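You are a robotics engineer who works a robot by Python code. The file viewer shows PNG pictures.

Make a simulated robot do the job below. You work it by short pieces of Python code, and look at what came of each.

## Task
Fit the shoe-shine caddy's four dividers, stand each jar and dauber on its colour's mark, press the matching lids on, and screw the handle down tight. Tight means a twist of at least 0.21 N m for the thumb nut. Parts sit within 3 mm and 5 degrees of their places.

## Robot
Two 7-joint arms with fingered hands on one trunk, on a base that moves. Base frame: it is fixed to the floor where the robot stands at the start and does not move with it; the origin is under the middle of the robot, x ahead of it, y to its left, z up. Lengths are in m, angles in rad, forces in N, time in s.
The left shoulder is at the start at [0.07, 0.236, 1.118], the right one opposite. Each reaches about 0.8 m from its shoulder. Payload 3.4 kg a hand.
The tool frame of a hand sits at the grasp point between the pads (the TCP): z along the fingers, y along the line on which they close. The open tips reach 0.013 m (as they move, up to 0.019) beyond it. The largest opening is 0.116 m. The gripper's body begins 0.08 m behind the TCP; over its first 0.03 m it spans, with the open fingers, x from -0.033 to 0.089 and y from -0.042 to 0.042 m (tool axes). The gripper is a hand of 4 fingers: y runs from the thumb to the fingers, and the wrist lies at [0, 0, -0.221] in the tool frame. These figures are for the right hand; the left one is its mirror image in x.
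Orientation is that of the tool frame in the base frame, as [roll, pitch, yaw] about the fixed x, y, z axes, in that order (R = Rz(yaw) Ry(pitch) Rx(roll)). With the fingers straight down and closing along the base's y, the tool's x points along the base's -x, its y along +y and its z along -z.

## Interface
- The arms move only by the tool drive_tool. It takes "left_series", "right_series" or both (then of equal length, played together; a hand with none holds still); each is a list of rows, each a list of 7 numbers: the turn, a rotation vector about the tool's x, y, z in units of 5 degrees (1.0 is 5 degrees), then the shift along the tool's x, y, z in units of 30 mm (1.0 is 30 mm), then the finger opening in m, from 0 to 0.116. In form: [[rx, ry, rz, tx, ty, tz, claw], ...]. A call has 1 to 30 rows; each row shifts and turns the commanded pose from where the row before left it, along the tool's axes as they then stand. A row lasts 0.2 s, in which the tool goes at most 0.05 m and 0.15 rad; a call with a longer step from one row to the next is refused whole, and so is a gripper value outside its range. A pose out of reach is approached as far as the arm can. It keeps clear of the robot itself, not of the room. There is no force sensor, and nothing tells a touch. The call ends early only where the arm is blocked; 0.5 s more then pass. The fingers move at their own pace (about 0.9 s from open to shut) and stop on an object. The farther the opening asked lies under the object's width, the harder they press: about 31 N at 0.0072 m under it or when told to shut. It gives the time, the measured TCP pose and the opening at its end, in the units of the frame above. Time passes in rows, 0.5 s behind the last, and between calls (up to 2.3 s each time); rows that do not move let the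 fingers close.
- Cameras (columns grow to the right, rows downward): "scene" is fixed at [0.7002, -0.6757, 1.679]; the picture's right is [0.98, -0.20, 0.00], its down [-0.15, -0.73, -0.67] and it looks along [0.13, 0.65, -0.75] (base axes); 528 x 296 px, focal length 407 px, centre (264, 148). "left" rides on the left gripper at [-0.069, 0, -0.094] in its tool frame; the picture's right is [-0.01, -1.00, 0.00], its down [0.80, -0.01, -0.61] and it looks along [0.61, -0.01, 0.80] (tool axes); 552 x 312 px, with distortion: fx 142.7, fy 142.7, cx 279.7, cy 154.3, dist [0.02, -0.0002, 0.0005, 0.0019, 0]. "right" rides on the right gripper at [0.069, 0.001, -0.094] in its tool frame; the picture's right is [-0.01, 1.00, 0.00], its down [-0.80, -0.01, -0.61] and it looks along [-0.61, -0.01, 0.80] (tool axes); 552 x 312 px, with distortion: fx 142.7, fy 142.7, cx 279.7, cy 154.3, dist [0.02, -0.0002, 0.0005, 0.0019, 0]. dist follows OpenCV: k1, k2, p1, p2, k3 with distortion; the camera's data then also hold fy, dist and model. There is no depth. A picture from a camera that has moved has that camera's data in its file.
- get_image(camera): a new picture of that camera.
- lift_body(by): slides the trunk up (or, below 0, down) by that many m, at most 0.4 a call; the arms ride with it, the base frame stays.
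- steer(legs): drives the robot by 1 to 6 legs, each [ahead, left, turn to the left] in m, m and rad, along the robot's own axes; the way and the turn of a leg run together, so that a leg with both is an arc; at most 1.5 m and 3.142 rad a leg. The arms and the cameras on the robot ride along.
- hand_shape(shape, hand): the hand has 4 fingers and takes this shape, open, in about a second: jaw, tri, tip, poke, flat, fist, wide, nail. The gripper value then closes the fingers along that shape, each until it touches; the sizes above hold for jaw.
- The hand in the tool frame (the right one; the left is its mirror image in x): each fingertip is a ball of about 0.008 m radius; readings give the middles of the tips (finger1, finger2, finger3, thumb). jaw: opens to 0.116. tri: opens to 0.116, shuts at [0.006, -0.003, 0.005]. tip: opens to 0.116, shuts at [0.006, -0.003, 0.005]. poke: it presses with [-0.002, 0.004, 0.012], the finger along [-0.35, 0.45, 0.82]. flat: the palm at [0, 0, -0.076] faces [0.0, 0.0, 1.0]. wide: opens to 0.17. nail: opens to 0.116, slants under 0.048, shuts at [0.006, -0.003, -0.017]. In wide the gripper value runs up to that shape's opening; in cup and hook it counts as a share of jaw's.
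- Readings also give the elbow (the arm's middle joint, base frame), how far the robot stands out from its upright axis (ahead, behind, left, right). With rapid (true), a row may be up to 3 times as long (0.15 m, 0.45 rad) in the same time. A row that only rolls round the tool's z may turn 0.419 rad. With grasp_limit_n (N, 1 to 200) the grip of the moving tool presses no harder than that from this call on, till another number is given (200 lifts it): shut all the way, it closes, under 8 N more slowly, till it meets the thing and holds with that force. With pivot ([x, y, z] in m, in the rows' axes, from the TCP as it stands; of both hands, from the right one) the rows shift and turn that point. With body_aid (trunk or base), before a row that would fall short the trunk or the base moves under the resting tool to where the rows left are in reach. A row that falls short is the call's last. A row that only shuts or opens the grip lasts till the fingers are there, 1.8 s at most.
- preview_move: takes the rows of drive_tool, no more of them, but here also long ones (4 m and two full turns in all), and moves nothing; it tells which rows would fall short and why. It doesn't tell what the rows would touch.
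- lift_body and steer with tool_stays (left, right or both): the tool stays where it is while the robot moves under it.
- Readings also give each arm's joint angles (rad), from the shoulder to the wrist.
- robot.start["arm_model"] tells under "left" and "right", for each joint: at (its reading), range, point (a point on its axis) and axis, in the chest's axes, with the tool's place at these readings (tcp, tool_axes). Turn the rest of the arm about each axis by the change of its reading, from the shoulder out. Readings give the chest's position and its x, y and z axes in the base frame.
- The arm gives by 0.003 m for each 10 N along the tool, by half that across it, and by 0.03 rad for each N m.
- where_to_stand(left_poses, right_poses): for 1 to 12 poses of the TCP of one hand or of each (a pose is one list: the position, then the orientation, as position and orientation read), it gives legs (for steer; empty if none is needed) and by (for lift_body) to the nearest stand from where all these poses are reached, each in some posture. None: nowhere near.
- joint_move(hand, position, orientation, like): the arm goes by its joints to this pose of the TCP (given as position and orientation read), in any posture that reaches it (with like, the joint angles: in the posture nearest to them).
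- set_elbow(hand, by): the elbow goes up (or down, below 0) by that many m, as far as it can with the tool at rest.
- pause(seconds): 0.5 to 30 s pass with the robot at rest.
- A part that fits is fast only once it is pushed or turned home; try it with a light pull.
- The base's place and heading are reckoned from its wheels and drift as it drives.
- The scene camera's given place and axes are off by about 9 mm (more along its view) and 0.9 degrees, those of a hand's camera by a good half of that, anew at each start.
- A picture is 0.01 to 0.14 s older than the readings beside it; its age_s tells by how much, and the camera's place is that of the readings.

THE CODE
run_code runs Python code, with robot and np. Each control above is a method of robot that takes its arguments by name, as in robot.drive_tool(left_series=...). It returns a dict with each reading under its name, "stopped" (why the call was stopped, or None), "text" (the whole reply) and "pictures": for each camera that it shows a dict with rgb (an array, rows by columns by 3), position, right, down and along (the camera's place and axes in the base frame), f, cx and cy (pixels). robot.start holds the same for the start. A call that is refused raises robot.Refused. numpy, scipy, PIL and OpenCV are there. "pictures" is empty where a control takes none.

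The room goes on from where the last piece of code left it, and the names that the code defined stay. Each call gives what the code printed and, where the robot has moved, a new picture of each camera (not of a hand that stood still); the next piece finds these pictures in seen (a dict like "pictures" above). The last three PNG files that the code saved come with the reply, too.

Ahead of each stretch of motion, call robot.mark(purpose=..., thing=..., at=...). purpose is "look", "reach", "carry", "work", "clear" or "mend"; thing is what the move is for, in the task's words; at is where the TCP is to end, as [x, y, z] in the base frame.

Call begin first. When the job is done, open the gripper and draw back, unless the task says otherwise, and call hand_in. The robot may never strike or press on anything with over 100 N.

Request:
begin()

```text
The code runs in /workdir/runs/start0.
time: 0.0
left_position: [0.482, 0.1212, 1.081]
left_orientation: [3.141, -0.002, -3.141]
left_gripper_width: 0.116
left_shape: jaw
left_fingertips: [[-0.0199, 0.0657, 0.0047], [0.0196, 0.0665, 0.0054], [0.0186, -0.0665, 0.0047], [-0.019, -0.0661, 0.0047]]
left_joint angles: [1.74, 0.501, -1.216, 1.492, -1.447, 2.011, -0.525]
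left_elbow: [0.317, 0.3427, 1.171]
right_position: [0.4095, -0.2556, 1.0287]
right_orientation: [3.138, -0.001, 3.141]
right_gripper_width: 0.116
right_shape: jaw
right_fingertips: [[0.0189, 0.0661, 0.0047], [-0.019, 0.0663, 0.0053], [-0.0191, -0.066, 0.005], [0.0182, -0.0662, 0.0051]]
right_joint angles: [1.471, 1.061, -1.019, 2.0, -1.415, 2.011, 2.531]
right_elbow: [0.2244, -0.463, 1.1161]
trunk travel left (down, up): [-0.625, 0.315]
robot x, y, heading: [0.0014, 0.0016, -0.001]
stands out: [0.578, 0.263, 0.417, 0.537]
chest position: [0.0033, -0.0002, 1.1189]
chest axes: [[1.0, 0.0, -0.0029], [0.0, 1.0, 0.0006], [0.0029, -0.0006, 1.0]]
at 0 s; pictures: scene, right, left
```

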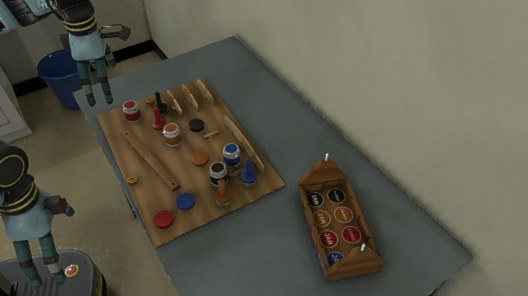

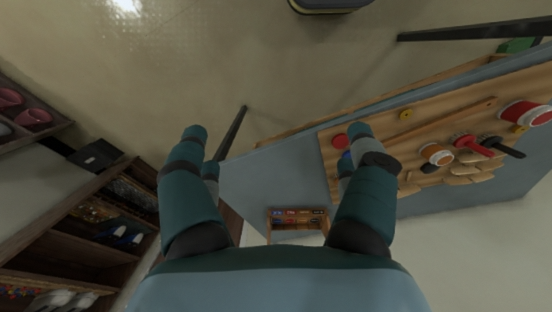

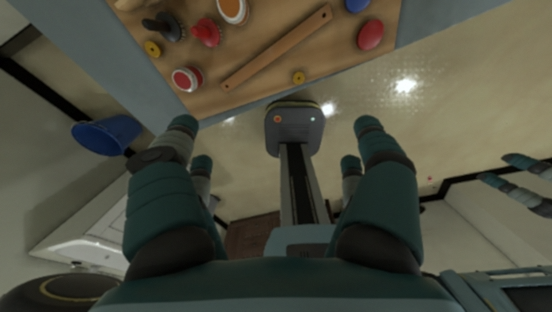

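```python
import numpy as np, cv2
from PIL import Image
print(robot.start.keys())
for k,v in robot.start.items():
    if k not in('pictures','text'): print(k,v)
P=robot.start['pictures']
for c in P:
    print(c,{k:v for k,v in P[c].items() if k!='rgb'})
def crop(img,x0,y0,x1,y1,s,name):
    im=Image.fromarray(np.asarray(img).astype(np.uint8)[y0:y1,x0:x1])
    im=im.resize(((x1-x0)*s,(y1-y0)*s),Image.BICUBIC); im.save(name)
crop(P['scene']['rgb'],85,65,295,255,6,'a.png')
crop(P['scene']['rgb'],280,140,400,290,8,'b.png')
crop(P['left']['rgb'],100,0,420,140,4,'c.png')
```

```text
dict_keys(['stopped', 'text', 'time', 'left_position', 'left_orientation', 'left_gripper_width', 'left_shape', 'left_fingertips', 'left_joint angles', 'left_elbow', 'right_position', 'right_orientation', 'right_gripper_width', 'right_shape', 'right_fingertips', 'right_joint angles', 'right_elbow', 'trunk travel left (down, up)', 'robot x, y, heading', 'stands out', 'chest position', 'chest axes', 'pictures', 'arm_model'])
stopped None
time 0.0
left_position [0.482, 0.1212, 1.081]
left_orientation [3.141, -0.002, -3.141]
left_gripper_width 0.116
left_shape jaw
left_fingertips [[-0.0199, 0.0657, 0.0047], [0.0196, 0.0665, 0.0054], [0.0186, -0.0665, 0.0047], [-0.019, -0.0661, 0.0047]]
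left_joint angles [1.74, 0.501, -1.216, 1.492, -1.447, 2.011, -0.525]
left_elbow [0.317, 0.3427, 1.171]
right_position [0.4095, -0.2556, 1.0287]
right_orientation [3.138, -0.001, 3.141]
right_gripper_width 0.116
right_shape jaw
right_fingertips [[0.0189, 0.0661, 0.0047], [-0.019, 0.0663, 0.0053], [-0.0191, -0.066, 0.005], [0.0182, -0.0662, 0.0051]]
right_joint angles [1.471, 1.061, -1.019, 2.0, -1.415, 2.011, 2.531]
right_elbow [0.2244, -0.463, 1.1161]
trunk travel left (down, up) [-0.625, 0.315]
robot x, y, heading [0.0014, 0.0016, -0.001]
stands out [0.578, 0.263, 0.417, 0.537]
chest position [0.0033, -0.0002, 1.1189]
chest axes [[1.0, 0.0, -0.0029], [0.0, 1.0, 0.0006], [0.0029, -0.0006, 1.0]]
arm_model {'left': {'at': [1.73922, 0.50108, -1.21737, 1.49191, -1.44653, 2.01114, -0.52552], 'range': [[-1.15192, 2.96706], [-0.40143, 2.56563], [-2.56563, 2.56563], [0.03491, 2.51327], [-2.86234, 2.86234], [-2.00713, 2.00713], [-3.00197, 3.00197]], 'point': [[0.0668, 0.1699, 0.0002], [0.0668, 0.2368, 0.0001], [0.1377, 0.2762, 0.0124], [0.3142, 0.3446, 0.053], [0.3819, 0.2842, 0.0979], [0.4752, 0.1228, 0.1864], [0.4755, 0.1227, 0.1314]], 'axis': [[0.0, -1.0, 0.0006], [-0.1705, 0.0006, 0.9854], [-0.8642, -0.4804, -0.1492], [0.3238, -0.3041, -0.8959], [-0.4519, 0.7822, -0.4288], [0.865, 0.5018, 0.0038], [-0.0047, 0.0005, 1.0]], 'slides': [False, False, False, False, False, False, False], 'tcp': [0.4762, 0.1226, -0.035], 'tool_axes': [[-1.0, -0.0001, -0.0047], [-0.0001, 1.0, -0.0005], [0.0047, -0.0005, -1.0]]}, 'right': {'at': [1.47166, 1.06099, -1.0198, 1.99962, -1.41494, 2.0101, 2.5309], 'range': [[-1.15192, 2.96706], [-0.40143, 2.56563], [-2.56563, 2.56563], [0.03491, 2.51327], [-2.86234, 2.86234], [-2.00713, 2.00713], [-3.00197, 3.00197]], 'point': [[0.0668, -0.1685, 0.0004], [0.0668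, -0.2354, 0.0004], [0.1067, -0.307, -0.0034], [0.2223, -0.4622, 0.0006], [0.2946, -0.408, 0.0463], [0.4013, -0.255, 0.1346], [0.4016, -0.255, 0.0796]], 'axis': [[0.0, -1.0, 0.0006], [-0.0962, -0.0006, -0.9954], [0.4857, -0.8729, -0.0464], [-0.3729, -0.255, 0.8921], [0.517, 0.7413, 0.428], [-0.819, 0.5737, -0.0044], [0.0052, -0.0001, -1.0]], 'slides': [False, False, False, False, False, False, False], 'tcp': [0.4025, -0.2551, -0.0868], 'tool_axes': [[-1.0, 0.0004, -0.0052], [0.0004, 1.0, -0.0001], [0.0052, -0.0001, -1.0]]}}
scene {'position': array([ 0.7002, -0.6757,  1.679 ]), 'right': array([ 0.9807, -0.1957,  0.    ]), 'down': array([-0.1459, -0.7311, -0.6664]), 'along': array([ 0.1304,  0.6535, -0.7456]), 'f': 406.6, 'cx': 264.0, 'cy': 148.0, 'age_s': 0.115}
right {'position': array([ 0.3378, -0.255 ,  1.1239]), 'right': array([7.8e-03, 1.0e+00, 6.0e-04]), 'down': array([ 0.7954, -0.0066,  0.6061]), 'along': array([ 0.6061, -0.0043, -0.7955]), 'f': 142.7, 'cx': 279.7, 'cy': 154.3, 'fy': 142.7, 'dist': array([ 0.02  , -0.0002,  0.0005,  0.0019,  0.    ]), 'model': 'radial', 'age_s': 0.044}
left {'position': array([0.5516, 0.1229, 1.1751]), 'right': array([ 9.2e-03, -1.0e+00, -7.0e-04]), 'down': array([-0.7944, -0.0077,  0.6074]), 'along': array([-0.6073, -0.0051, -0.7945]), 'f': 142.7, 'cx': 279.7, 'cy': 154.3, 'fy': 142.7, 'dist': array([ 0.02  , -0.0002,  0.0005,  0.0019,  0.    ]), 'model': 'radial', 'age_s': 0.049}
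at 0 s; pictures: a.png, b.png, c.png
```

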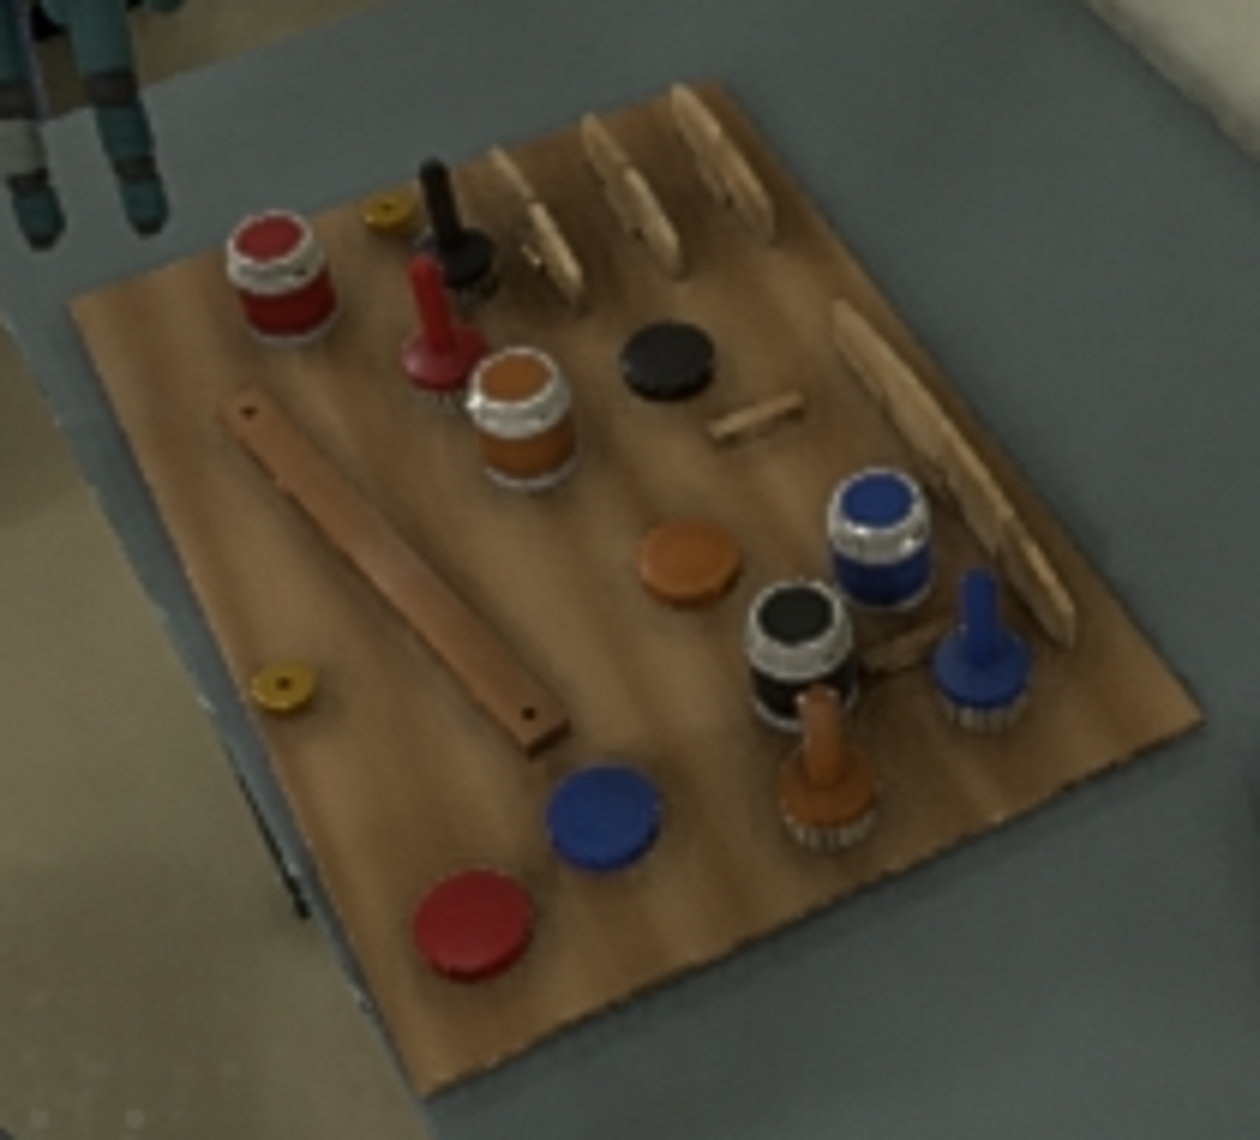

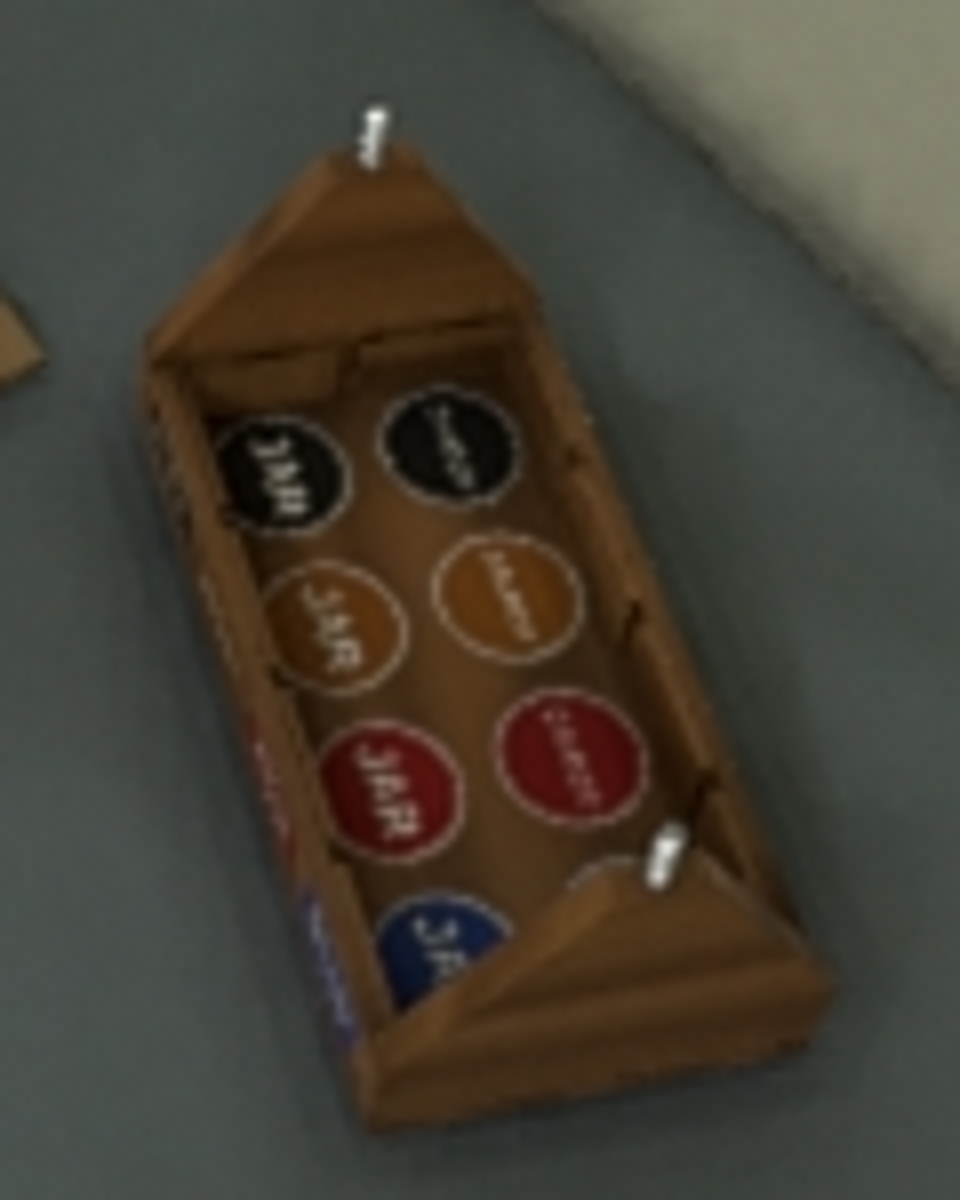

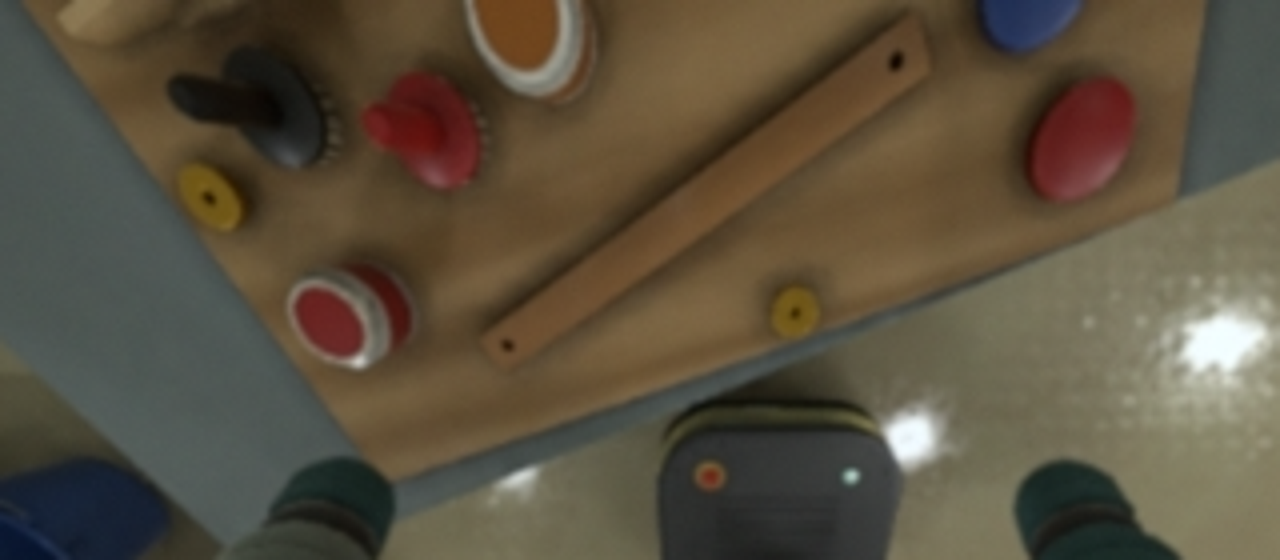

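```python
from scipy.spatial.transform import Rotation as Rot
np.set_printoptions(precision=4,suppress=True,linewidth=160)
def camR(c):
    M=np.array([c['right'],c['down'],c['along']]).T
    U,S,Vt=np.linalg.svd(M); return U@Vt
def ray(c,u,v):
    f=c['f']
    if 'dist' in c:
        K=np.array([[f,0,c['cx']],[0,c['fy'],c['cy']],[0,0,1]])
        p=cv2.undistortPoints(np.array([[[u,v]]],float),K,np.array(c['dist'],float))[0,0]
    else: p=[(u-c['cx'])/f,(v-c['cy'])/f]
    d=camR(c)@np.array([p[0],p[1],1.]); return np.array(c['position'],float),d/np.linalg.norm(d)
def proj(c,X):
    X=np.atleast_2d(np.array(X,float)); q=(X-c['position'])@camR(c)
    x=q[:,0]/q[:,2]; y=q[:,1]/q[:,2]
    if 'dist' in c:
        k1,k2,p1,p2,k3=c['dist']; r2=x*x+y*y; g=1+k1*r2+k2*r2**2+k3*r2**3
        x,y=x*g+2*p1*x*y+p2*(r2+2*x*x), y*g+p1*(r2+2*y*y)+2*p2*x*y
    return np.stack([c['f']*x+c['cx'],c['f']*y+c['cy']],1)
def onz(c,u,v,z):
    o,d=ray(c,u,v); return o+d*(z-o[2])/d[2]
def tri(obs):
    A=np.zeros((3,3));b=np.zeros(3);rs=[]
    for c,u,v in obs:
        o,d=ray(c,u,v);M=np.eye(3)-np.outer(d,d);A+=M;b+=M@o;rs.append((o,M))
    X=np.linalg.solve(A,b); return X,[round(float(np.linalg.norm(M@(X-o))),4) for o,M in rs]
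S0,L0,R0=P['scene'],P['left'],P['right']
sa=lambda X,Y:(S0,85+X/6,65+Y/6); la=lambda X,Y:(L0,100+X/4,Y/4)
for n,o in dict(nut1=[sa(283,684),la(796,313)],nut2=[sa(388,208),la(209,198)],h1=[sa(249,412),la(508,345)],h2=[sa(529,714),la(896,62)],
   corner1=[sa(70,303),la(385,483)],corner2=[sa(425,1097),la(1178,200)],redlid=[sa(473,918),la(1083,138)],redjar=[sa(270,238),la(326,320)],reddau=[sa(425,262),la(380,125)],blkdau=[sa(433,168),la(182,92)]).items():
    print(n,*tri(o))
crop(R0['rgb'],250,90,552,250,4,'a.png')
crop(R0['rgb'],255,195,345,255,12,'b.png')
```

```text
nut1 [0.4801 0.0741 0.7756] [0.0052, 0.0052]
nut2 [0.5321 0.4042 0.7769] [0.0058, 0.0058]
h1 [0.4595 0.259  0.7731] [0.0052, 0.0052]
h2 [0.5911 0.0348 0.7769] [0.005, 0.005]
corner1 [0.3516 0.3902 0.7456] [0.0038, 0.0038]
corner2 [ 0.5362 -0.1431  0.7589] [0.0043, 0.0043]
redlid [ 0.5622 -0.07    0.7752] [0.0053, 0.0053]
redjar [0.4792 0.3439 0.815 ] [0.0059, 0.0059]
reddau [0.5629 0.2647 0.8555] [0.0037, 0.0037]
blkdau [0.5695 0.3399 0.8545] [0.0057, 0.0057]
at 0 s; pictures: a.png, b.png
```

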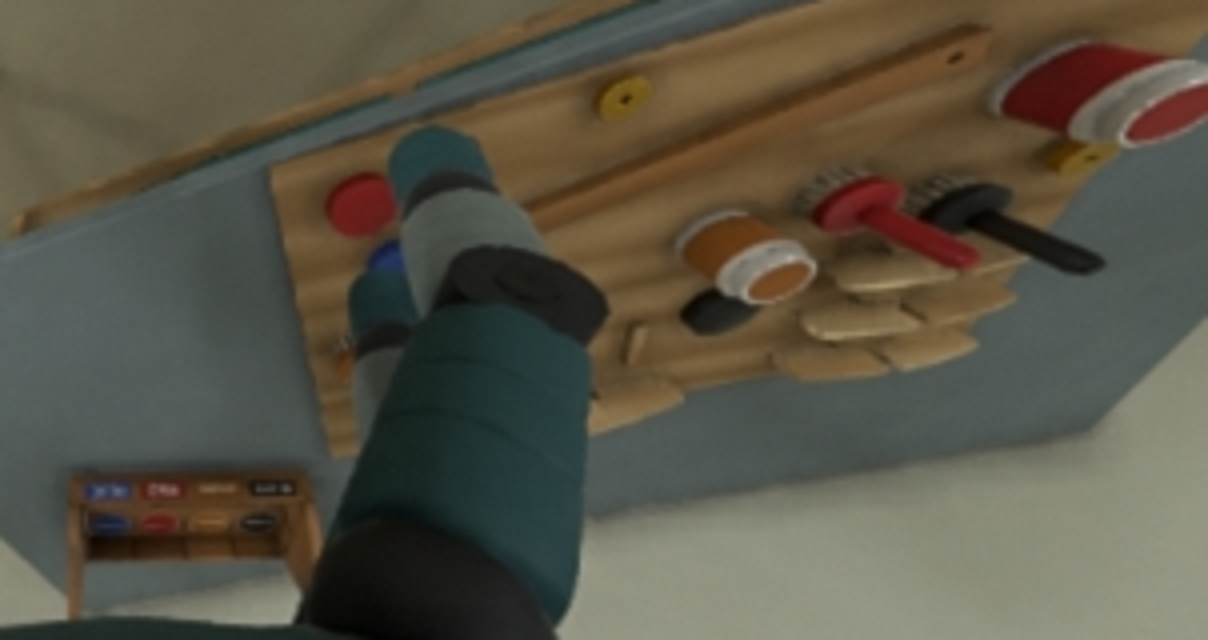

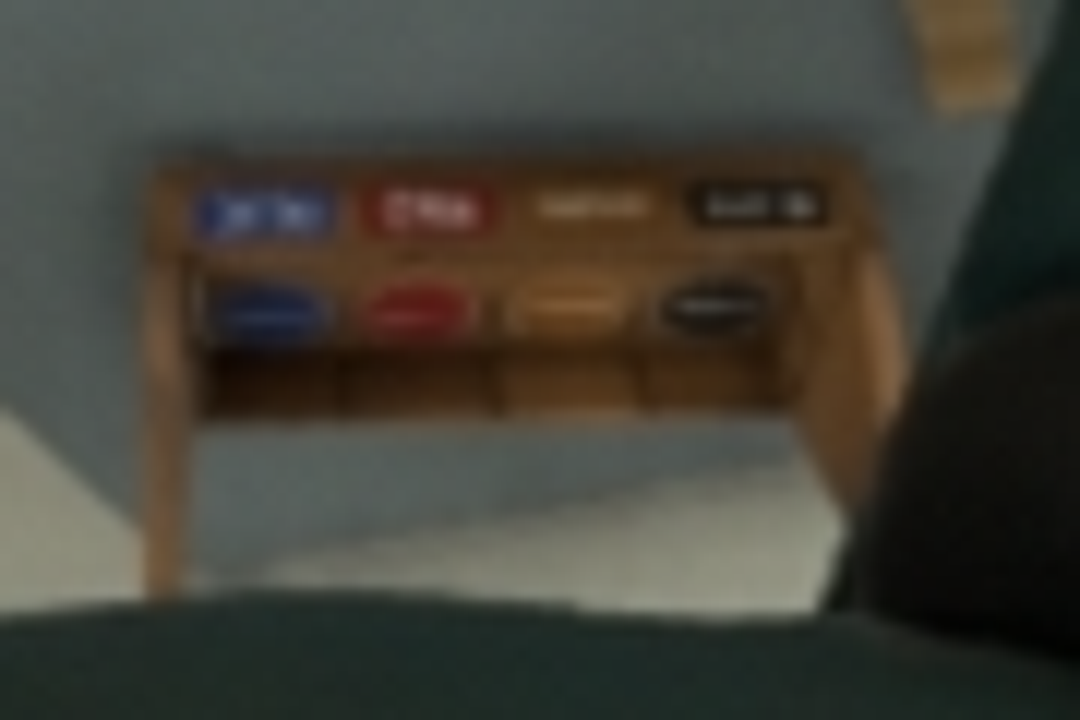

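```python
sb=lambda X,Y:(S0,280+X/8,140+Y/8)
ra=lambda X,Y:(R0,250+X/4,90+Y/4); rb=lambda X,Y:(R0,255+X/12,195+Y/12)
for n,o in dict(nut1=[sa(283,684),la(796,313),ra(625,99)],nut2=[sa(388,208),la(209,198),ra(1088,155)],h1=[sa(249,412),la(508,345),ra(955,58)],
  corner2=[sa(425,1097),la(1178,200),ra(271,168)],corner3=[sa(1203,717),ra(333,457)],redlid=[sa(473,918),la(1083,138),ra(361,207)],
  reddau=[sa(425,262),la(380,125),ra(970,260)],blkdau=[sa(433,168),la(182,92),ra(1093,264)],
  mblk=[sb(450,446),rb(715,307)],mbr=[sb(508,597),rb(567,310)],mred=[sb(573,757),rb(418,314)]).items():
    print(n,*tri(o))
print()
for n,(p,z) in dict(tabA=((S0,234,37),.755),tabB=((S0,73,93),.755),tabC=((S0,473,257),.755),tabD=((S0,178,295),.755),
  bc1=(sa(70,303),.762),bc2=(sa(425,1097),.762),bc3=(sa(1203,717),.762),bc4=(sa(718,78),.762),
  jblk=(sb(282,476),.765),jbr=(sb(335,627),.765),jred=(sb(388,790),.765),jblu=(sb(447,965),.765),dblk=(sb(450,446),.765),dbr=(sb(508,597),.765),dred=(sb(573,757),.765),
  c1=(sb(372,1132),.755),c2=(sb(815,1045),.755),
  long1=(sa(838,303),.805),long2=(sa(1070,605),.805),
  s1a=(sa(495,150),.805),s1b=(sa(577,272),.805),s2a=(sa(588,118),.805),s2b=(sa(675,240),.805),s3a=(sa(678,88),.805),s3b=(sa(770,205),.805),
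  jar_red=(sa(270,238),.815),jar_br=(sa(515,378),.815),jar_blu=(sa(878,498),.815),jar_blk=(sa(798,615),.815),
  d_br=(sa(817,695),.855),d_blu=(sa(980,578),.855),l_blk=(sa(668,355),.775),l_br=(sa(688,557),.775),l_blu=(sa(603,812),.775),
  ).items():
    print(n,onz(*p,z))
for z in (.85,.87,.89): print(z,onz(*sb(370,160),z),onz(*sb(658,882),z))
```

```text
nut1 [0.4814 0.0717 0.771 ] [0.0084, 0.004, 0.0072]
nut2 [0.5332 0.4167 0.7568] [0.0108, 0.005, 0.0105]
h1 [0.4608 0.2597 0.7649] [0.0095, 0.0031, 0.0089]
corner2 [ 0.5365 -0.1447  0.7582] [0.0048, 0.0043, 0.0024]
corner3 [ 0.8923 -0.0225  0.7605] [0.0044, 0.0044]
redlid [ 0.5627 -0.0739  0.7711] [0.0077, 0.0055, 0.0066]
reddau [0.5638 0.2732 0.8375] [0.0093, 0.0036, 0.0081]
blkdau [0.5708 0.3552 0.8324] [0.0099, 0.0059, 0.0081]
mblk [ 1.018  -0.0887  0.7659] [0.003, 0.003]
mbr [ 1.0178 -0.1493  0.7667] [0.0021, 0.0021]
mred [ 1.0185 -0.2098  0.7677] [0.0017, 0.0017]

tabA [0.8607 0.7465 0.755 ]
tabB [0.2624 0.5146 0.755 ]
tabC [ 1.2954 -0.3189  0.755 ]
tabD [ 0.5787 -0.2724  0.755 ]
bc1 [0.3538 0.374  0.762 ]
bc2 [ 0.5325 -0.1451  0.762 ]
bc3 [ 0.8928 -0.0181  0.762 ]
bc4 [0.7183 0.4987 0.762 ]
jblk [ 0.9596 -0.0852  0.765 ]
jbr [ 0.96   -0.1458  0.765 ]
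jred [ 0.9592 -0.2063  0.765 ]
jblu [ 0.959  -0.2665  0.765 ]
dblk [ 1.0192 -0.0845  0.765 ]
dbr [ 1.0191 -0.1459  0.765 ]
dred [ 1.0201 -0.2065  0.765 ]
c1 [ 0.9237 -0.3084  0.755 ]
c2 [ 1.0621 -0.3084  0.755 ]
long1 [0.7598 0.247  0.805 ]
long2 [0.8383 0.0257 0.805 ]
s1a [0.5907 0.4049 0.805 ]
s1b [0.6288 0.2971 0.805 ]
s2a [0.6427 0.4225 0.805 ]
s2b [0.6814 0.3119 0.805 ]
s3a [0.6943 0.4391 0.805 ]
s3b [0.734  0.3299 0.805 ]
jar_red [0.4732 0.3438 0.815 ]
jar_br [0.5946 0.2144 0.815 ]
jar_blu [0.76   0.0998 0.815 ]
jar_blk [0.7141 0.0361 0.815 ]
d_br [ 0.716  -0.0417  0.855 ]
d_blu [0.7945 0.0084 0.855 ]
l_blk [0.6692 0.257  0.775 ]
l_br [0.6666 0.1157 0.775 ]
l_blu [ 0.6157 -0.0263  0.775 ]
0.85 [ 0.9995 -0.0236  0.85  ] [ 1.0004 -0.2923  0.85  ]
0.87 [ 0.9922 -0.0393  0.87  ] [ 0.9932 -0.3015  0.87  ]
0.89 [ 0.985 -0.055  0.89 ] [ 0.9859 -0.3108  0.89  ]
at 0 s; pictures: none, as the robot has not moved
```

```python
crop(L0['rgb'],200,80,400,270,6,'a.png')
crop(R0['rgb'],180,0,552,180,4,'b.png')
crop(S0['rgb'],0,120,200,296,6,'c.png')
print('legs',onz(R0,245,107,0),onz(R0,398,37,0))
for z in (0.15,0.2,0.25,0.3): print(z,onz(L0,265,120,z),onz(L0,325,120,z),onz(L0,295,103,z),onz(L0,295,143,z),onz(R0,325,13,z), onz(S0,71,271,z),onz(L0,277.5,119,z))
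dn=lambda yaw:[np.pi,0,yaw]
pc=[[0.99,-0.30,0.90]+dn(np.pi),[0.99,-0.04,0.90]+dn(np.pi),[1.02,-0.266,0.83]+dn(np.pi)]
pb=[[0.714,0.385,0.80]+dn(np.pi),[0.473,0.344,0.80]+dn(np.pi),[0.48,0.07,0.77]+dn(np.pi),[0.56,-0.07,0.77]+dn(np.pi)]
for kw in (dict(right_poses=pc),dict(left_poses=pc),dict(right_poses=pc+pb),dict(left_poses=pc+pb),dict(right_poses=pc,left_poses=pb)):
    try: print(list(kw),robot.where_to_stand(**kw))
    except Exception as e: print(e)
```

```text
legs [ 0.7226 -0.5315  0.    ] [0.3164 0.452  0.    ]
0.15 [0.0965 0.2318 0.15  ] [ 0.1   -0.225  0.15 ] [0.226  0.0126 0.15  ] [-0.1096 -0.0128  0.15  ] [ 0.2227 -0.0359  0.15  ] [0.088  0.1722 0.15  ] [0.1054 0.1363 0.15  ]
0.2 [0.1187 0.2264 0.2   ] [ 0.122 -0.208  0.2  ] [0.2419 0.018  0.2   ] [-0.0773 -0.0062  0.2   ] [ 0.2286 -0.0472  0.2   ] [0.1081 0.1444 0.2   ] [0.1272 0.1357 0.2   ]
0.25 [0.1409 0.2211 0.25  ] [ 0.144  -0.1911  0.25  ] [0.2578 0.0233 0.25  ] [-0.0451  0.0004  0.25  ] [ 0.2345 -0.0584  0.25  ] [0.1281 0.1167 0.25  ] [0.149 0.135 0.25 ]
0.3 [0.1631 0.2158 0.3   ] [ 0.166  -0.1741  0.3   ] [0.2737 0.0287 0.3   ] [-0.0128  0.007   0.3   ] [ 0.2404 -0.0697  0.3   ] [0.1481 0.089  0.3   ] [0.1707 0.1344 0.3   ]
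['right_poses'] {'stopped': None, 'text': 'legs: [[0.45, 0.0, 0.0], [0.0, 0.0, 0.262]]\nby: 0.0', 'legs': [[0.45, 0.0, 0.0], [0.0, 0.0, 0.262]], 'by': 0.0, 'pictures': {}}
['left_poses'] {'stopped': None, 'text': 'legs: [[0.525, -0.225, 0.0], [0.0, 0.0, -0.262]]\nby: 0.0', 'legs': [[0.525, -0.225, 0.0], [0.0, 0.0, -0.262]], 'by': 0.0, 'pictures': {}}
['right_poses'] {'stopped': None, 'text': 'legs: [[0.375, 0.075, 0.0], [0.0, 0.0, 1.047]]\nby: 0.1', 'legs': [[0.375, 0.075, 0.0], [0.0, 0.0, 1.047]], 'by': 0.1, 'pictures': {}}
['left_poses'] {'stopped': None, 'text': 'legs: [[0.525, -0.225, 0.0], [0.0, 0.0, -0.262]]\nby: 0.1', 'legs': [[0.525, -0.225, 0.0], [0.0, 0.0, -0.262]], 'by': 0.1, 'pictures': {}}
['right_poses', 'left_poses'] {'stopped': None, 'text': 'legs: [[0.525, -0.075, 0.0], [0.0, 0.0, 0.262]]\nby: 0.1', 'legs': [[0.525, -0.075, 0.0], [0.0, 0.0, 0.262]], 'by': 0.1, 'pictures': {}}
at 0 s; pictures: scene, a.png, b.png, c.png
```

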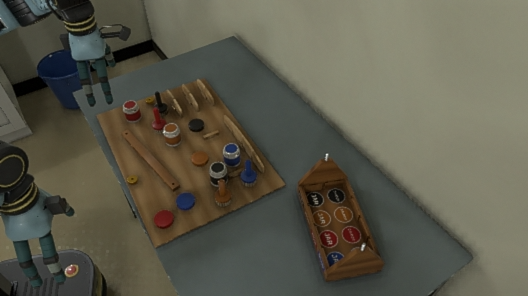

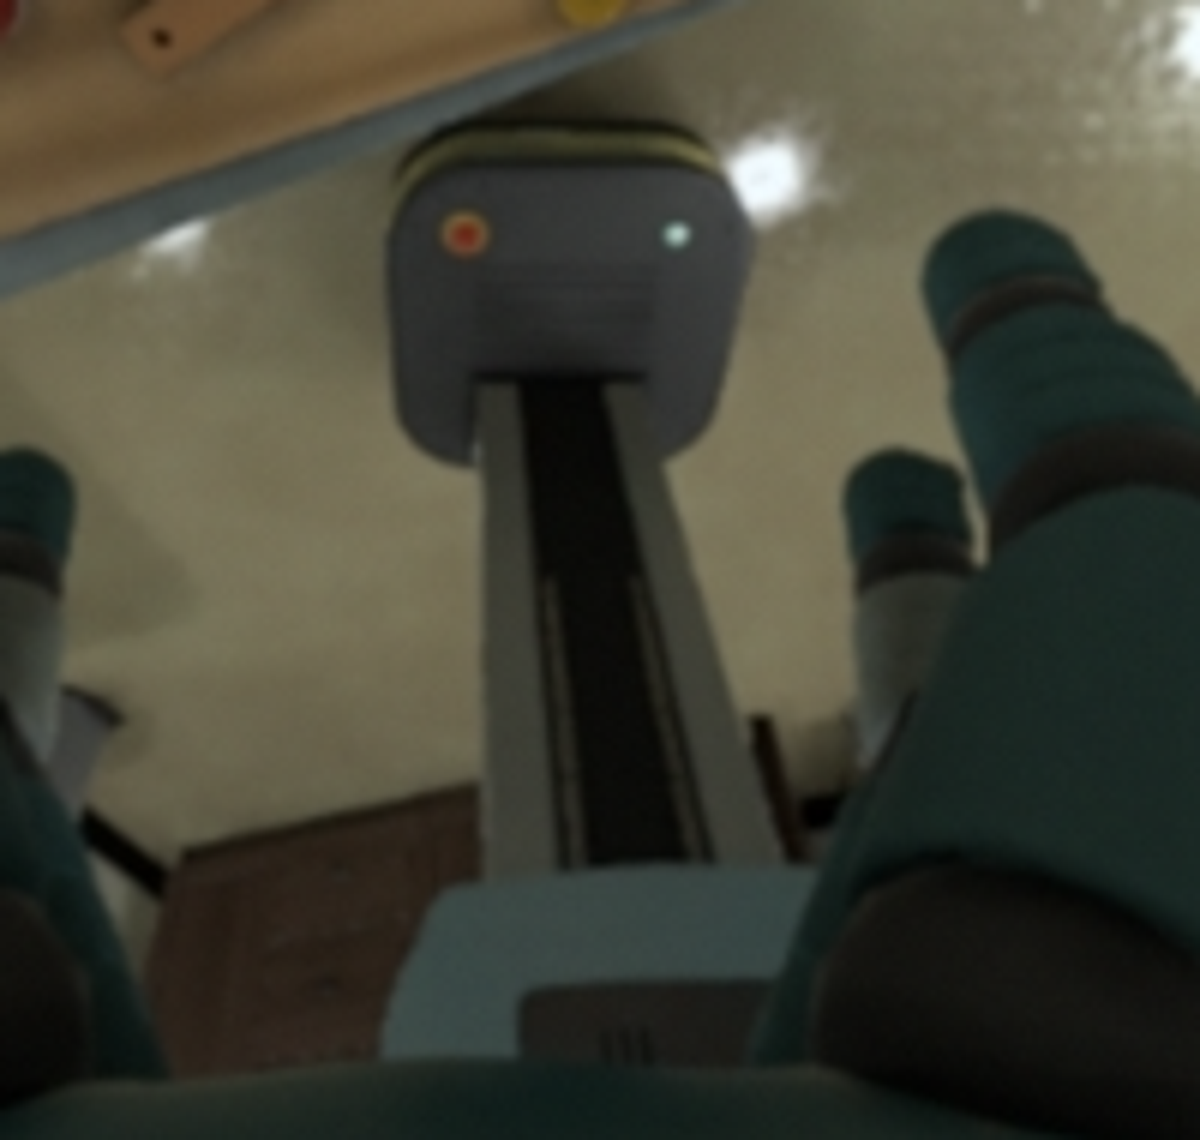

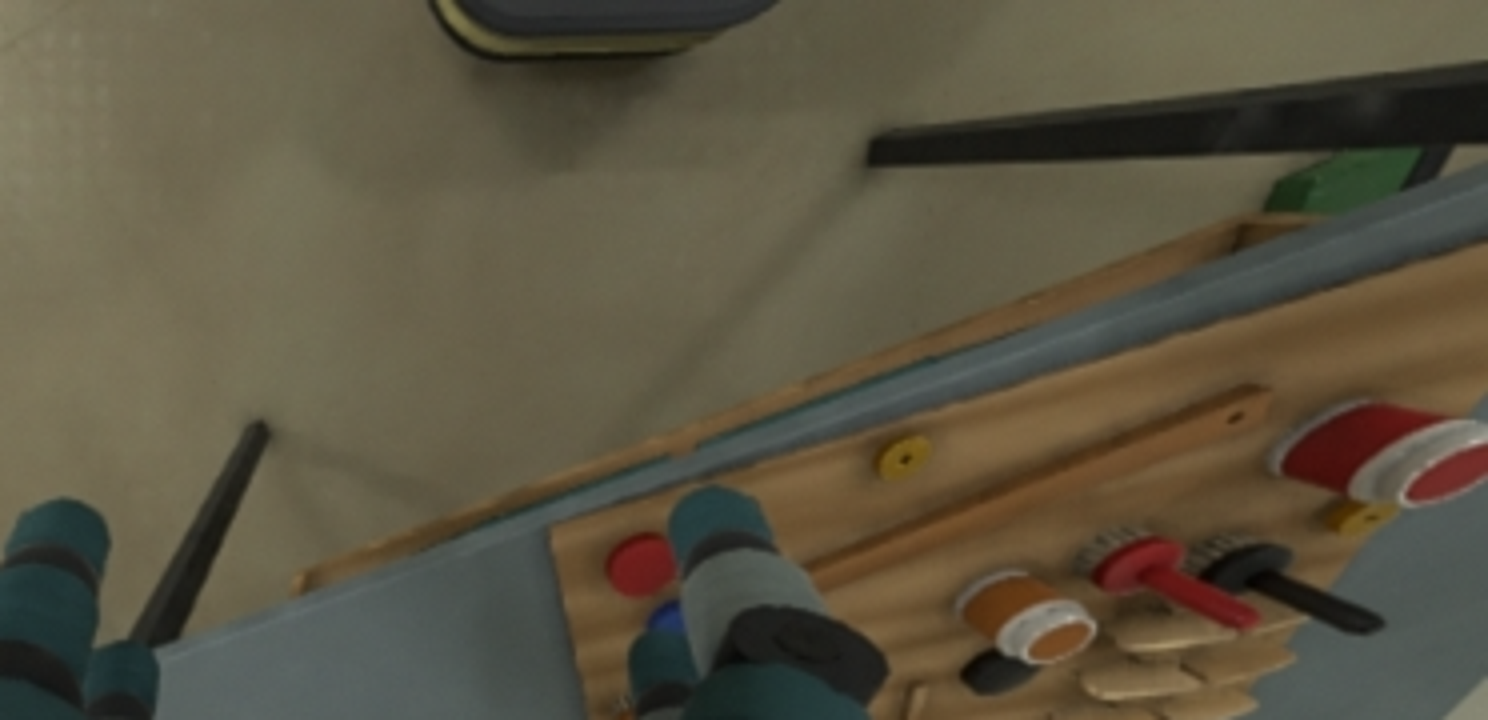

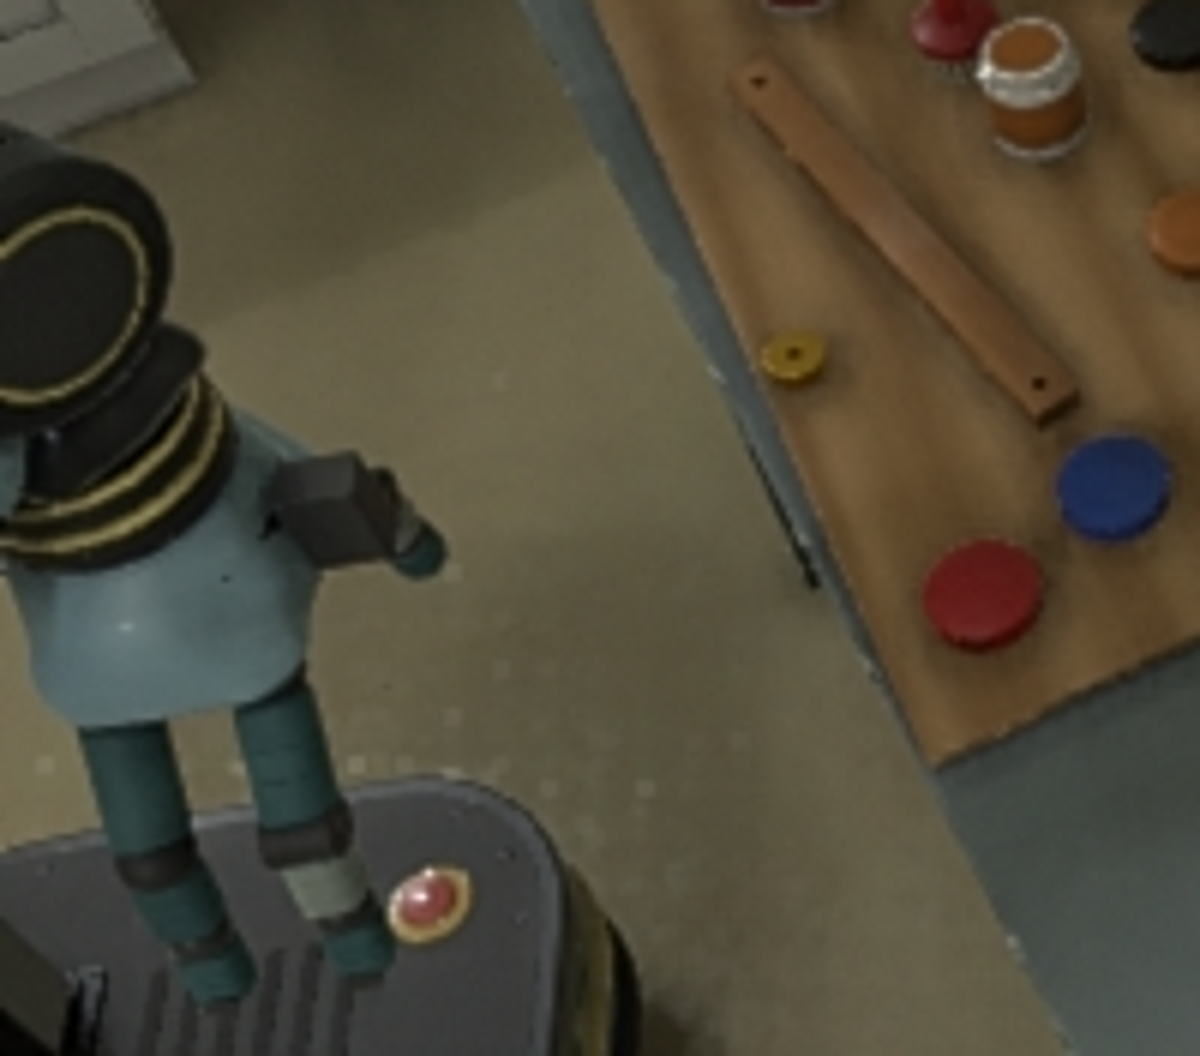

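```python
from scipy.optimize import least_squares
AM=robot.start['arm_model']
def rodr(a,t):
    K=np.array([[0,-a[2],a[1]],[a[2],0,-a[0]],[-a[1],a[0],0]]); return np.eye(3)+np.sin(t)*K+(1-np.cos(t))*K@K
ARM={}
for h in AM:
    m=AM[h]; ax=np.array(m['axis']); ax/=np.linalg.norm(ax,axis=1)[:,None]
    ARM[h]=dict(at=np.array(m['at']),rng=np.array(m['range']),pt=np.array(m['point']),ax=ax,tcp=np.array(m['tcp']),R=Rot.from_matrix(np.array(m['tool_axes']).T).as_matrix())
def fk(h,q):
    m=ARM[h]; R=np.eye(3); t=np.zeros(3); pts=[];axs=[]
    for i in range(7):
        pts.append(R@m['pt'][i]+t); axs.append(R@m['ax'][i])
        Ri=rodr(m['ax'][i],q[i]-m['at'][i]); t=t+R@(m['pt'][i]-Ri@m['pt'][i]); R=R@Ri
    return R@m['tcp']+t,R@m['R'],np.array(pts),np.array(axs)
def ik(h,p,Rt,q0,mar=0.08,it=80):
    q=np.array(q0,float); rng=ARM[h]['rng']
    for k in range(it):
        pp,RR,pts,axs=fk(h,q)
        e=np.r_[p-pp,0.3*Rot.from_matrix(Rt@RR.T).as_rotvec()]
        if np.linalg.norm(e)<2e-4: break
        J=np.vstack([np.cross(axs,pp-pts).T,0.3*axs.T])
        W=np.ones(7)
        for _ in range(2):
            dq=W*((J*W).T@np.linalg.solve((J*W)@(J*W).T+1e-4*np.eye(6),e))
            bad=((q<=rng[:,0]+mar+1e-6)&(dq<0))|((q>=rng[:,1]-mar-1e-6)&(dq>0))
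            if not bad.any(): break
            W[bad]=0
        s=min(1,0.4/np.abs(dq).max()); q=np.clip(q+s*dq,rng[:,0]+mar,rng[:,1]-mar)
    return q,np.linalg.norm(e),pts
def Rdown(a):
    # fingers down, tool x pointing at angle a (deg) in the base plane
    a=np.radians(a); x=np.array([np.cos(a),np.sin(a),0]); z=np.array([0,0,-1.]); return np.array([x,np.cross(z,x),z]).T
T=dict(s1=(.61,.351,.80),s3=(.714,.385,.80),long=(.80,.136,.80),jred=(.473,.344,.81),dbr=(.716,-.042,.85),dbrU=(.716,-.042,.97),lred=(.562,-.072,.775),lredU=(.562,-.072,.87),lblu=(.616,-.026,.775),lbluU=(.616,-.026,.87),
 nut1=(.481,.072,.772),nut1U=(.481,.072,.87),nut2=(.533,.41,.772),hand=(.525,.147,.772),handU=(.525,.147,.90),cd3=(.99,-.236,.80),jb=(.96,-.266,.81),db=(1.02,-.266,.845),stR=(.99,-.303,.88),stL=(.99,-.04,.88),stRU=(.99,-.303,.95))
def evalstand(x,y,hd,by,verbose=False):
    Rc=rodr([0,0,1],np.radians(hd)); c=np.array([x+.003,y,1.119+by]); out={}
    for n,p in T.items():
        pc=Rc.T@(np.array(p)-c); best=None
        w=pc+[0,0,.221]; d=np.linalg.norm(w-[.067,.237,0])
        out[n]=(round(d,3),np.round(w,2))
    return out
for st in [(.52,-.22,-10,.17),(.50,-.22,-5,.15),(.49,-.23,-10,.15),(.50,-.22,-15,.15)]:
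    o=evalstand(*st); print(st,'n=',round(.944*st[0]+.33*st[1],3),{k:v[0] for k,v in o.items()})
print({k:v[1] for k,v in o.items()})
for q4 in (0.035,0.3,0.5,0.7,2.3,2.513):
    q=ARM['left']['at'].copy(); q[3]=q4; _,_,pts,_=fk('left',q); print(q4,np.linalg.norm(pts[5]-pts[1]))
for z in (.6,.65,.7): 
    a=onz(S0,135.8,217.5,z); print('drawer handle',z,a,.944*a[0]+.33*a[1])
a=onz(S0,146,233,.755); print('edge',a,.944*a[0]+.33*a[1])
```

```text
(0.52, -0.22, -10, 0.17) n= 0.418 {'s1': np.float64(0.441), 's3': np.float64(0.475), 'long': np.float64(0.345), 'jred': np.float64(0.456), 'dbr': np.float64(0.238), 'dbrU': np.float64(0.137), 'lred': np.float64(0.31), 'lredU': np.float64(0.222), 'lblu': np.float64(0.295), 'lbluU': np.float64(0.2), 'nut1': np.float64(0.339), 'nut1U': np.float64(0.258), 'nut2': np.float64(0.514), 'hand': np.float64(0.346), 'handU': np.float64(0.246), 'cd3': np.float64(0.508), 'jb': np.float64(0.497), 'db': np.float64(0.523), 'stR': np.float64(0.508), 'stL': np.float64(0.408), 'stRU': np.float64(0.486)}
(0.5, -0.22, -5, 0.15) n= 0.399 {'s1': np.float64(0.422), 's3': np.float64(0.466), 'long': np.float64(0.348), 'jred': np.float64(0.426), 'dbr': np.float64(0.24), 'dbrU': np.float64(0.157), 'lred': np.float64(0.287), 'lredU': np.float64(0.198), 'lblu': np.float64(0.277), 'lbluU': np.float64(0.183), 'nut1': np.float64(0.303), 'nut1U': np.float64(0.218), 'nut2': np.float64(0.489), 'hand': np.float64(0.315), 'handU': np.float64(0.212), 'cd3': np.float64(0.531), 'jb': np.float64(0.519), 'db': np.float64(0.55), 'stR': np.float64(0.535), 'stL': np.float64(0.436), 'stRU': np.float64(0.517)}
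(0.49, -0.23, -10, 0.15) n= 0.387 {'s1': np.float64(0.437), 's3': np.float64(0.479), 'long': np.float64(0.35), 'jred': np.float64(0.444), 'dbr': np.float64(0.232), 'dbrU': np.float64(0.144), 'lred': np.float64(0.283), 'lredU': np.float64(0.193), 'lblu': np.float64(0.274), 'lbluU': np.float64(0.18), 'nut1': np.float64(0.311), 'nut1U': np.float64(0.229), 'nut2': np.float64(0.506), 'hand': np.float64(0.325), 'handU': np.float64(0.227), 'cd3': np.float64(0.515), 'jb': np.float64(0.503), 'db': np.float64(0.533), 'stR': np.float64(0.517), 'stL': np.float64(0.426), 'stRU': np.float64(0.498)}
(0.5, -0.22, -15, 0.15) n= 0.399 {'s1': np.float64(0.437), 's3': np.float64(0.473), 'long': np.float64(0.334), 'jred': np.float64(0.453), 'dbr': np.float64(0.219), 'dbrU': np.float64(0.122), 'lred': np.float64(0.288), 'lredU': np.float64(0.201), 'lblu': np.float64(0.274), 'lbluU': np.float64(0.179), 'nut1': np.float64(0.323), 'nut1U': np.float64(0.245), 'nut2': np.float64(0.51), 'hand': np.float64(0.333), 'handU': np.float64(0.239), 'cd3': np.float64(0.494), 'jb': np.float64(0.482), 'db': np.float64(0.51), 'stR': np.float64(0.495), 'stL': np.float64(0.399), 'stRU': np.float64(0.476)}
{'s1': array([-0.04,  0.58, -0.25]), 's3': array([ 0.05,  0.64, -0.25]), 'long': array([ 0.19,  0.42, -0.25]), 'jred': array([-0.17,  0.54, -0.24]), 'dbr': array([ 0.16,  0.23, -0.2 ]), 'dbrU': array([ 0.16,  0.23, -0.08]), 'lred': array([ 0.02,  0.16, -0.27]), 'lredU': array([ 0.02,  0.16, -0.18]), 'lblu': array([ 0.06,  0.22, -0.27]), 'lbluU': array([ 0.06,  0.22, -0.18]), 'nut1': array([-0.1 ,  0.28, -0.28]), 'nut1U': array([-0.1 ,  0.28, -0.18]), 'nut2': array([-0.13,  0.62, -0.28]), 'hand': array([-0.07,  0.36, -0.28]), 'handU': array([-0.07,  0.36, -0.15]), 'cd3': array([ 0.47,  0.11, -0.25]), 'jb': array([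 0.45,  0.07, -0.24]), 'db': array([ 0.51,  0.09, -0.2 ]), 'stR': array([ 0.49,  0.05, -0.17]), 'stL': array([ 0.42,  0.3 , -0.17]), 'stRU': array([ 0.49,  0.05, -0.1 ])}
0.035 0.577878038736043
0.3 0.5790759157924172
0.5 0.5732704609567469
0.7 0.5617529671718565
2.3 0.28935444541943345
2.513 0.23467487011261118
drawer handle 0.6 [0.4444 0.0653 0.6   ] 0.44109624870756636
drawer handle 0.65 [0.4563 0.031  0.65  ] 0.4409531324560573
drawer handle 0.7 [ 0.4681 -0.0034  0.7   ] 0.4408100162045482
edge [ 0.5073 -0.0936  0.755 ] 0.44804744572834143
at 0 s; pictures: none, as the robot has not moved
```

```python
def chk(x,y,hd,by,n,p,a):
    Rc=rodr([0,0,1],np.radians(hd)); c=np.array([x+.003,y,1.119+by]); pc=Rc.T@(np.array(p)-c); Rt=Rc.T@Rdown(a)
    best=None
    for q0 in ([1.2,.6,-1.0,1.4,-1.4,1.5,0],[0.3,1.0,-.5,1.2,-1.,1.2,0],[0.,.8,-1.2,1.8,-1.,1.,0],[0.8,1.2,-1.2,1.0,-1.5,1.4,0]):
        for q7 in (-2,0,2):
            q0=list(q0); q0[6]=q7
            q,e,pts=ik('left',pc,Rt,q0)
            if e<1e-3:
                r=ARM['left']['rng']; sc=np.min(np.minimum(q-r[:,0],r[:,1]-q))
                if best is None or sc>best[0]: best=(sc,q,Rc@pts[3]+c)
    print(n,a,by,'FAIL' if best is None else (round(best[0],2),np.round(best[1],2),np.round(best[2],2)))
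st=(.438,-.299,-14)
for n,p,aa,by in [('s1',(.61,.351,.80),(109,-71),.1),('s3',(.714,.385,.80),(109,-71),.1),('cd1',(.99,-.115,.80),(0,180),.1),('cd3',(.99,-.236,.80),(0,180),.1),('long',(.80,.136,.80),(109,-71),.1),('cl',(.99,-.176,.80),(90,-90),.1),
  ('jred',(.473,.344,.81),(90,0),.15),('dbr',(.716,-.042,.85),(0,90),.2),('dbrU',(.73,-.06,.93),(0,90),.2),('db',(1.02,-.266,.845),(0,90),.15),('lred',(.562,-.072,.775),(0,90),.22),('lredU',(.562,-.072,.86),(0,90),.22),
  ('nut1',(.481,.072,.772),(0,90),.22),('nut2',(.533,.41,.772),(0,90),.1),('stR',(.99,-.303,.88),(0,90,180,-90),.15)]:
    for a in aa: chk(*st,by,n,p,a)
```

```text
s1 109 0.1 (np.float64(0.71), array([-0.26,  1.86, -1.6 ,  1.38,  0.56,  0.55,  1.65]), array([0.64, 0.17, 1.27]))
s1 -71 0.1 (np.float64(0.71), array([-0.44,  1.86, -1.48,  1.38,  0.68,  0.57, -1.56]), array([0.65, 0.17, 1.26]))
s3 109 0.1 (np.float64(0.7), array([-0.45,  1.74, -1.14,  1.02,  0.02,  0.71,  2.2 ]), array([0.65, 0.18, 1.23]))
s3 -71 0.1 (np.float64(0.84), array([ 0.07,  1.72, -1.5 ,  1.02, -0.21,  0.72, -0.82]), array([0.63, 0.18, 1.23]))
cd1 0 0.1 (np.float64(0.67), array([ 0.86,  0.89, -1.18,  1.44, -1.98,  1.34,  2.33]), array([0.76, 0.07, 1.1 ]))
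cd1 180 0.1 (np.float64(0.72), array([ 0.95,  0.91, -1.31,  1.44, -1.92,  1.29, -0.79]), array([0.77, 0.07, 1.11]))
cd3 0 0.1 (np.float64(0.52), array([ 0.9 ,  0.56, -1.17,  1.3 , -2.11,  1.44,  2.48]), array([ 0.79, -0.02,  1.08]))
cd3 180 0.1 (np.float64(0.68), array([ 1.05,  0.6 , -1.41,  1.3 , -1.95,  1.33, -0.61]), array([ 0.8 , -0.01,  1.1 ]))
long 109 0.1 (np.float64(0.59), array([ 0.24,  1.85, -1.18,  1.92, -1.59,  0.62, -2.41]), array([0.63, 0.18, 1.27]))
long -71 0.1 (np.float64(0.6), array([-0.21,  1.94, -0.85,  1.91, -1.46,  0.47,  0.71]), array([0.66, 0.16, 1.29]))
cl 90 0.1 (np.float64(0.72), array([ 1.06,  0.77, -1.45,  1.4 , -1.9 ,  1.28, -2.24]), array([0.79, 0.03, 1.12]))
cl -90 0.1 (np.float64(0.68), array([ 0.98,  0.76, -1.34,  1.4 , -1.96,  1.33,  0.88]), array([0.78, 0.03, 1.1 ]))
jred 90 0.15 (np.float64(0.71), array([-0.39,  1.58, -1.86,  1.27,  1.2 ,  0.73,  0.72]), array([0.61, 0.18, 1.25]))
jred 0 0.15 (np.float64(0.51), array([-0.19,  1.59, -2.05,  1.27,  1.19,  0.73, -0.85]), array([0.61, 0.18, 1.25]))
dbr 0 0.2 (np.float64(0.23), array([-0.75,  1.33, -0.24,  2.28,  0.67, -1.03, -0.42]), array([0.6 , 0.18, 1.25]))
dbr 90 0.2 (np.float64(0.23), array([-0.76,  1.33, -0.24,  2.28,  0.67, -1.03,  1.15]), array([0.6 , 0.18, 1.25]))
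dbrU 0 0.2 FAIL
dbrU 90 0.2 FAIL
db 0 0.15 (np.float64(0.6), array([ 0.98,  0.39, -1.2 ,  1.02, -2.1 ,  1.4 ,  2.4 ]), array([ 0.8 , -0.06,  1.13]))
db 90 0.15 (np.float64(0.74), array([ 1.15,  0.42, -1.54,  1.02, -1.83,  1.26, -2.26]), array([ 0.82, -0.06,  1.17]))
lred 0 0.22 (np.float64(0.44), array([ 0.01,  1.15, -1.6 ,  2.08, -0.02, -0.93,  0.27]), array([0.62, 0.15, 1.2 ]))
lred 90 0.22 (np.float64(0.44), array([ 0.01,  1.15, -1.6 ,  2.08, -0.02, -0.93,  1.84]), array([0.62, 0.15, 1.2 ]))
lredU 0 0.22 (np.float64(0.09), array([-0.25,  1.36, -1.33,  2.42, -0.02, -1.05,  0.2 ]), array([0.61, 0.17, 1.26]))
lredU 90 0.22 (np.float64(0.09), array([-1.04,  1.17, -0.49,  2.42,  0.  , -1.05,  1.46]), array([0.54, 0.18, 1.26]))
nut1 0 0.22 (np.float64(0.64), array([-0.27,  1.35, -1.64,  1.87, -0.6 , -0.62,  0.77]), array([0.6 , 0.17, 1.25]))
nut1 90 0.22 (np.float64(0.64), array([-0.49,  1.35, -1.39,  1.87, -0.58, -0.59,  2.27]), array([0.59, 0.18, 1.26]))
nut2 0 0.1 (np.float64(0.68), array([-0.3 ,  1.52, -1.89,  0.89,  0.88,  0.84, -0.42]), array([0.61, 0.18, 1.18]))
nut2 90 0.1 (np.float64(0.59), array([-0.56,  1.52, -1.6 ,  0.9 ,  0.85,  0.83,  1.17]), array([0.61, 0.18, 1.18]))
stR 0 0.15 (np.float64(0.44), array([ 1.  ,  0.39, -1.2 ,  1.21, -2.1 ,  1.5 ,  2.56]), array([ 0.8 , -0.06,  1.14]))
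stR 90 0.15 (np.float64(0.65), array([ 1.19,  0.42, -1.51,  1.21, -1.87,  1.36, -2.09]), array([ 0.82, -0.06,  1.17]))
stR 180 0.15 (np.float64(0.61), array([ 1.14,  0.42, -1.44,  1.21, -1.92,  1.39, -0.53]), array([ 0.82, -0.06,  1.16]))
stR -90 0.15 (np.float64(0.6), array([ 1.13,  0.42, -1.41,  1.21, -1.94,  1.41,  1.03]), array([ 0.81, -0.06,  1.16]))
at 0 s; pictures: none, as the robot has not moved
```

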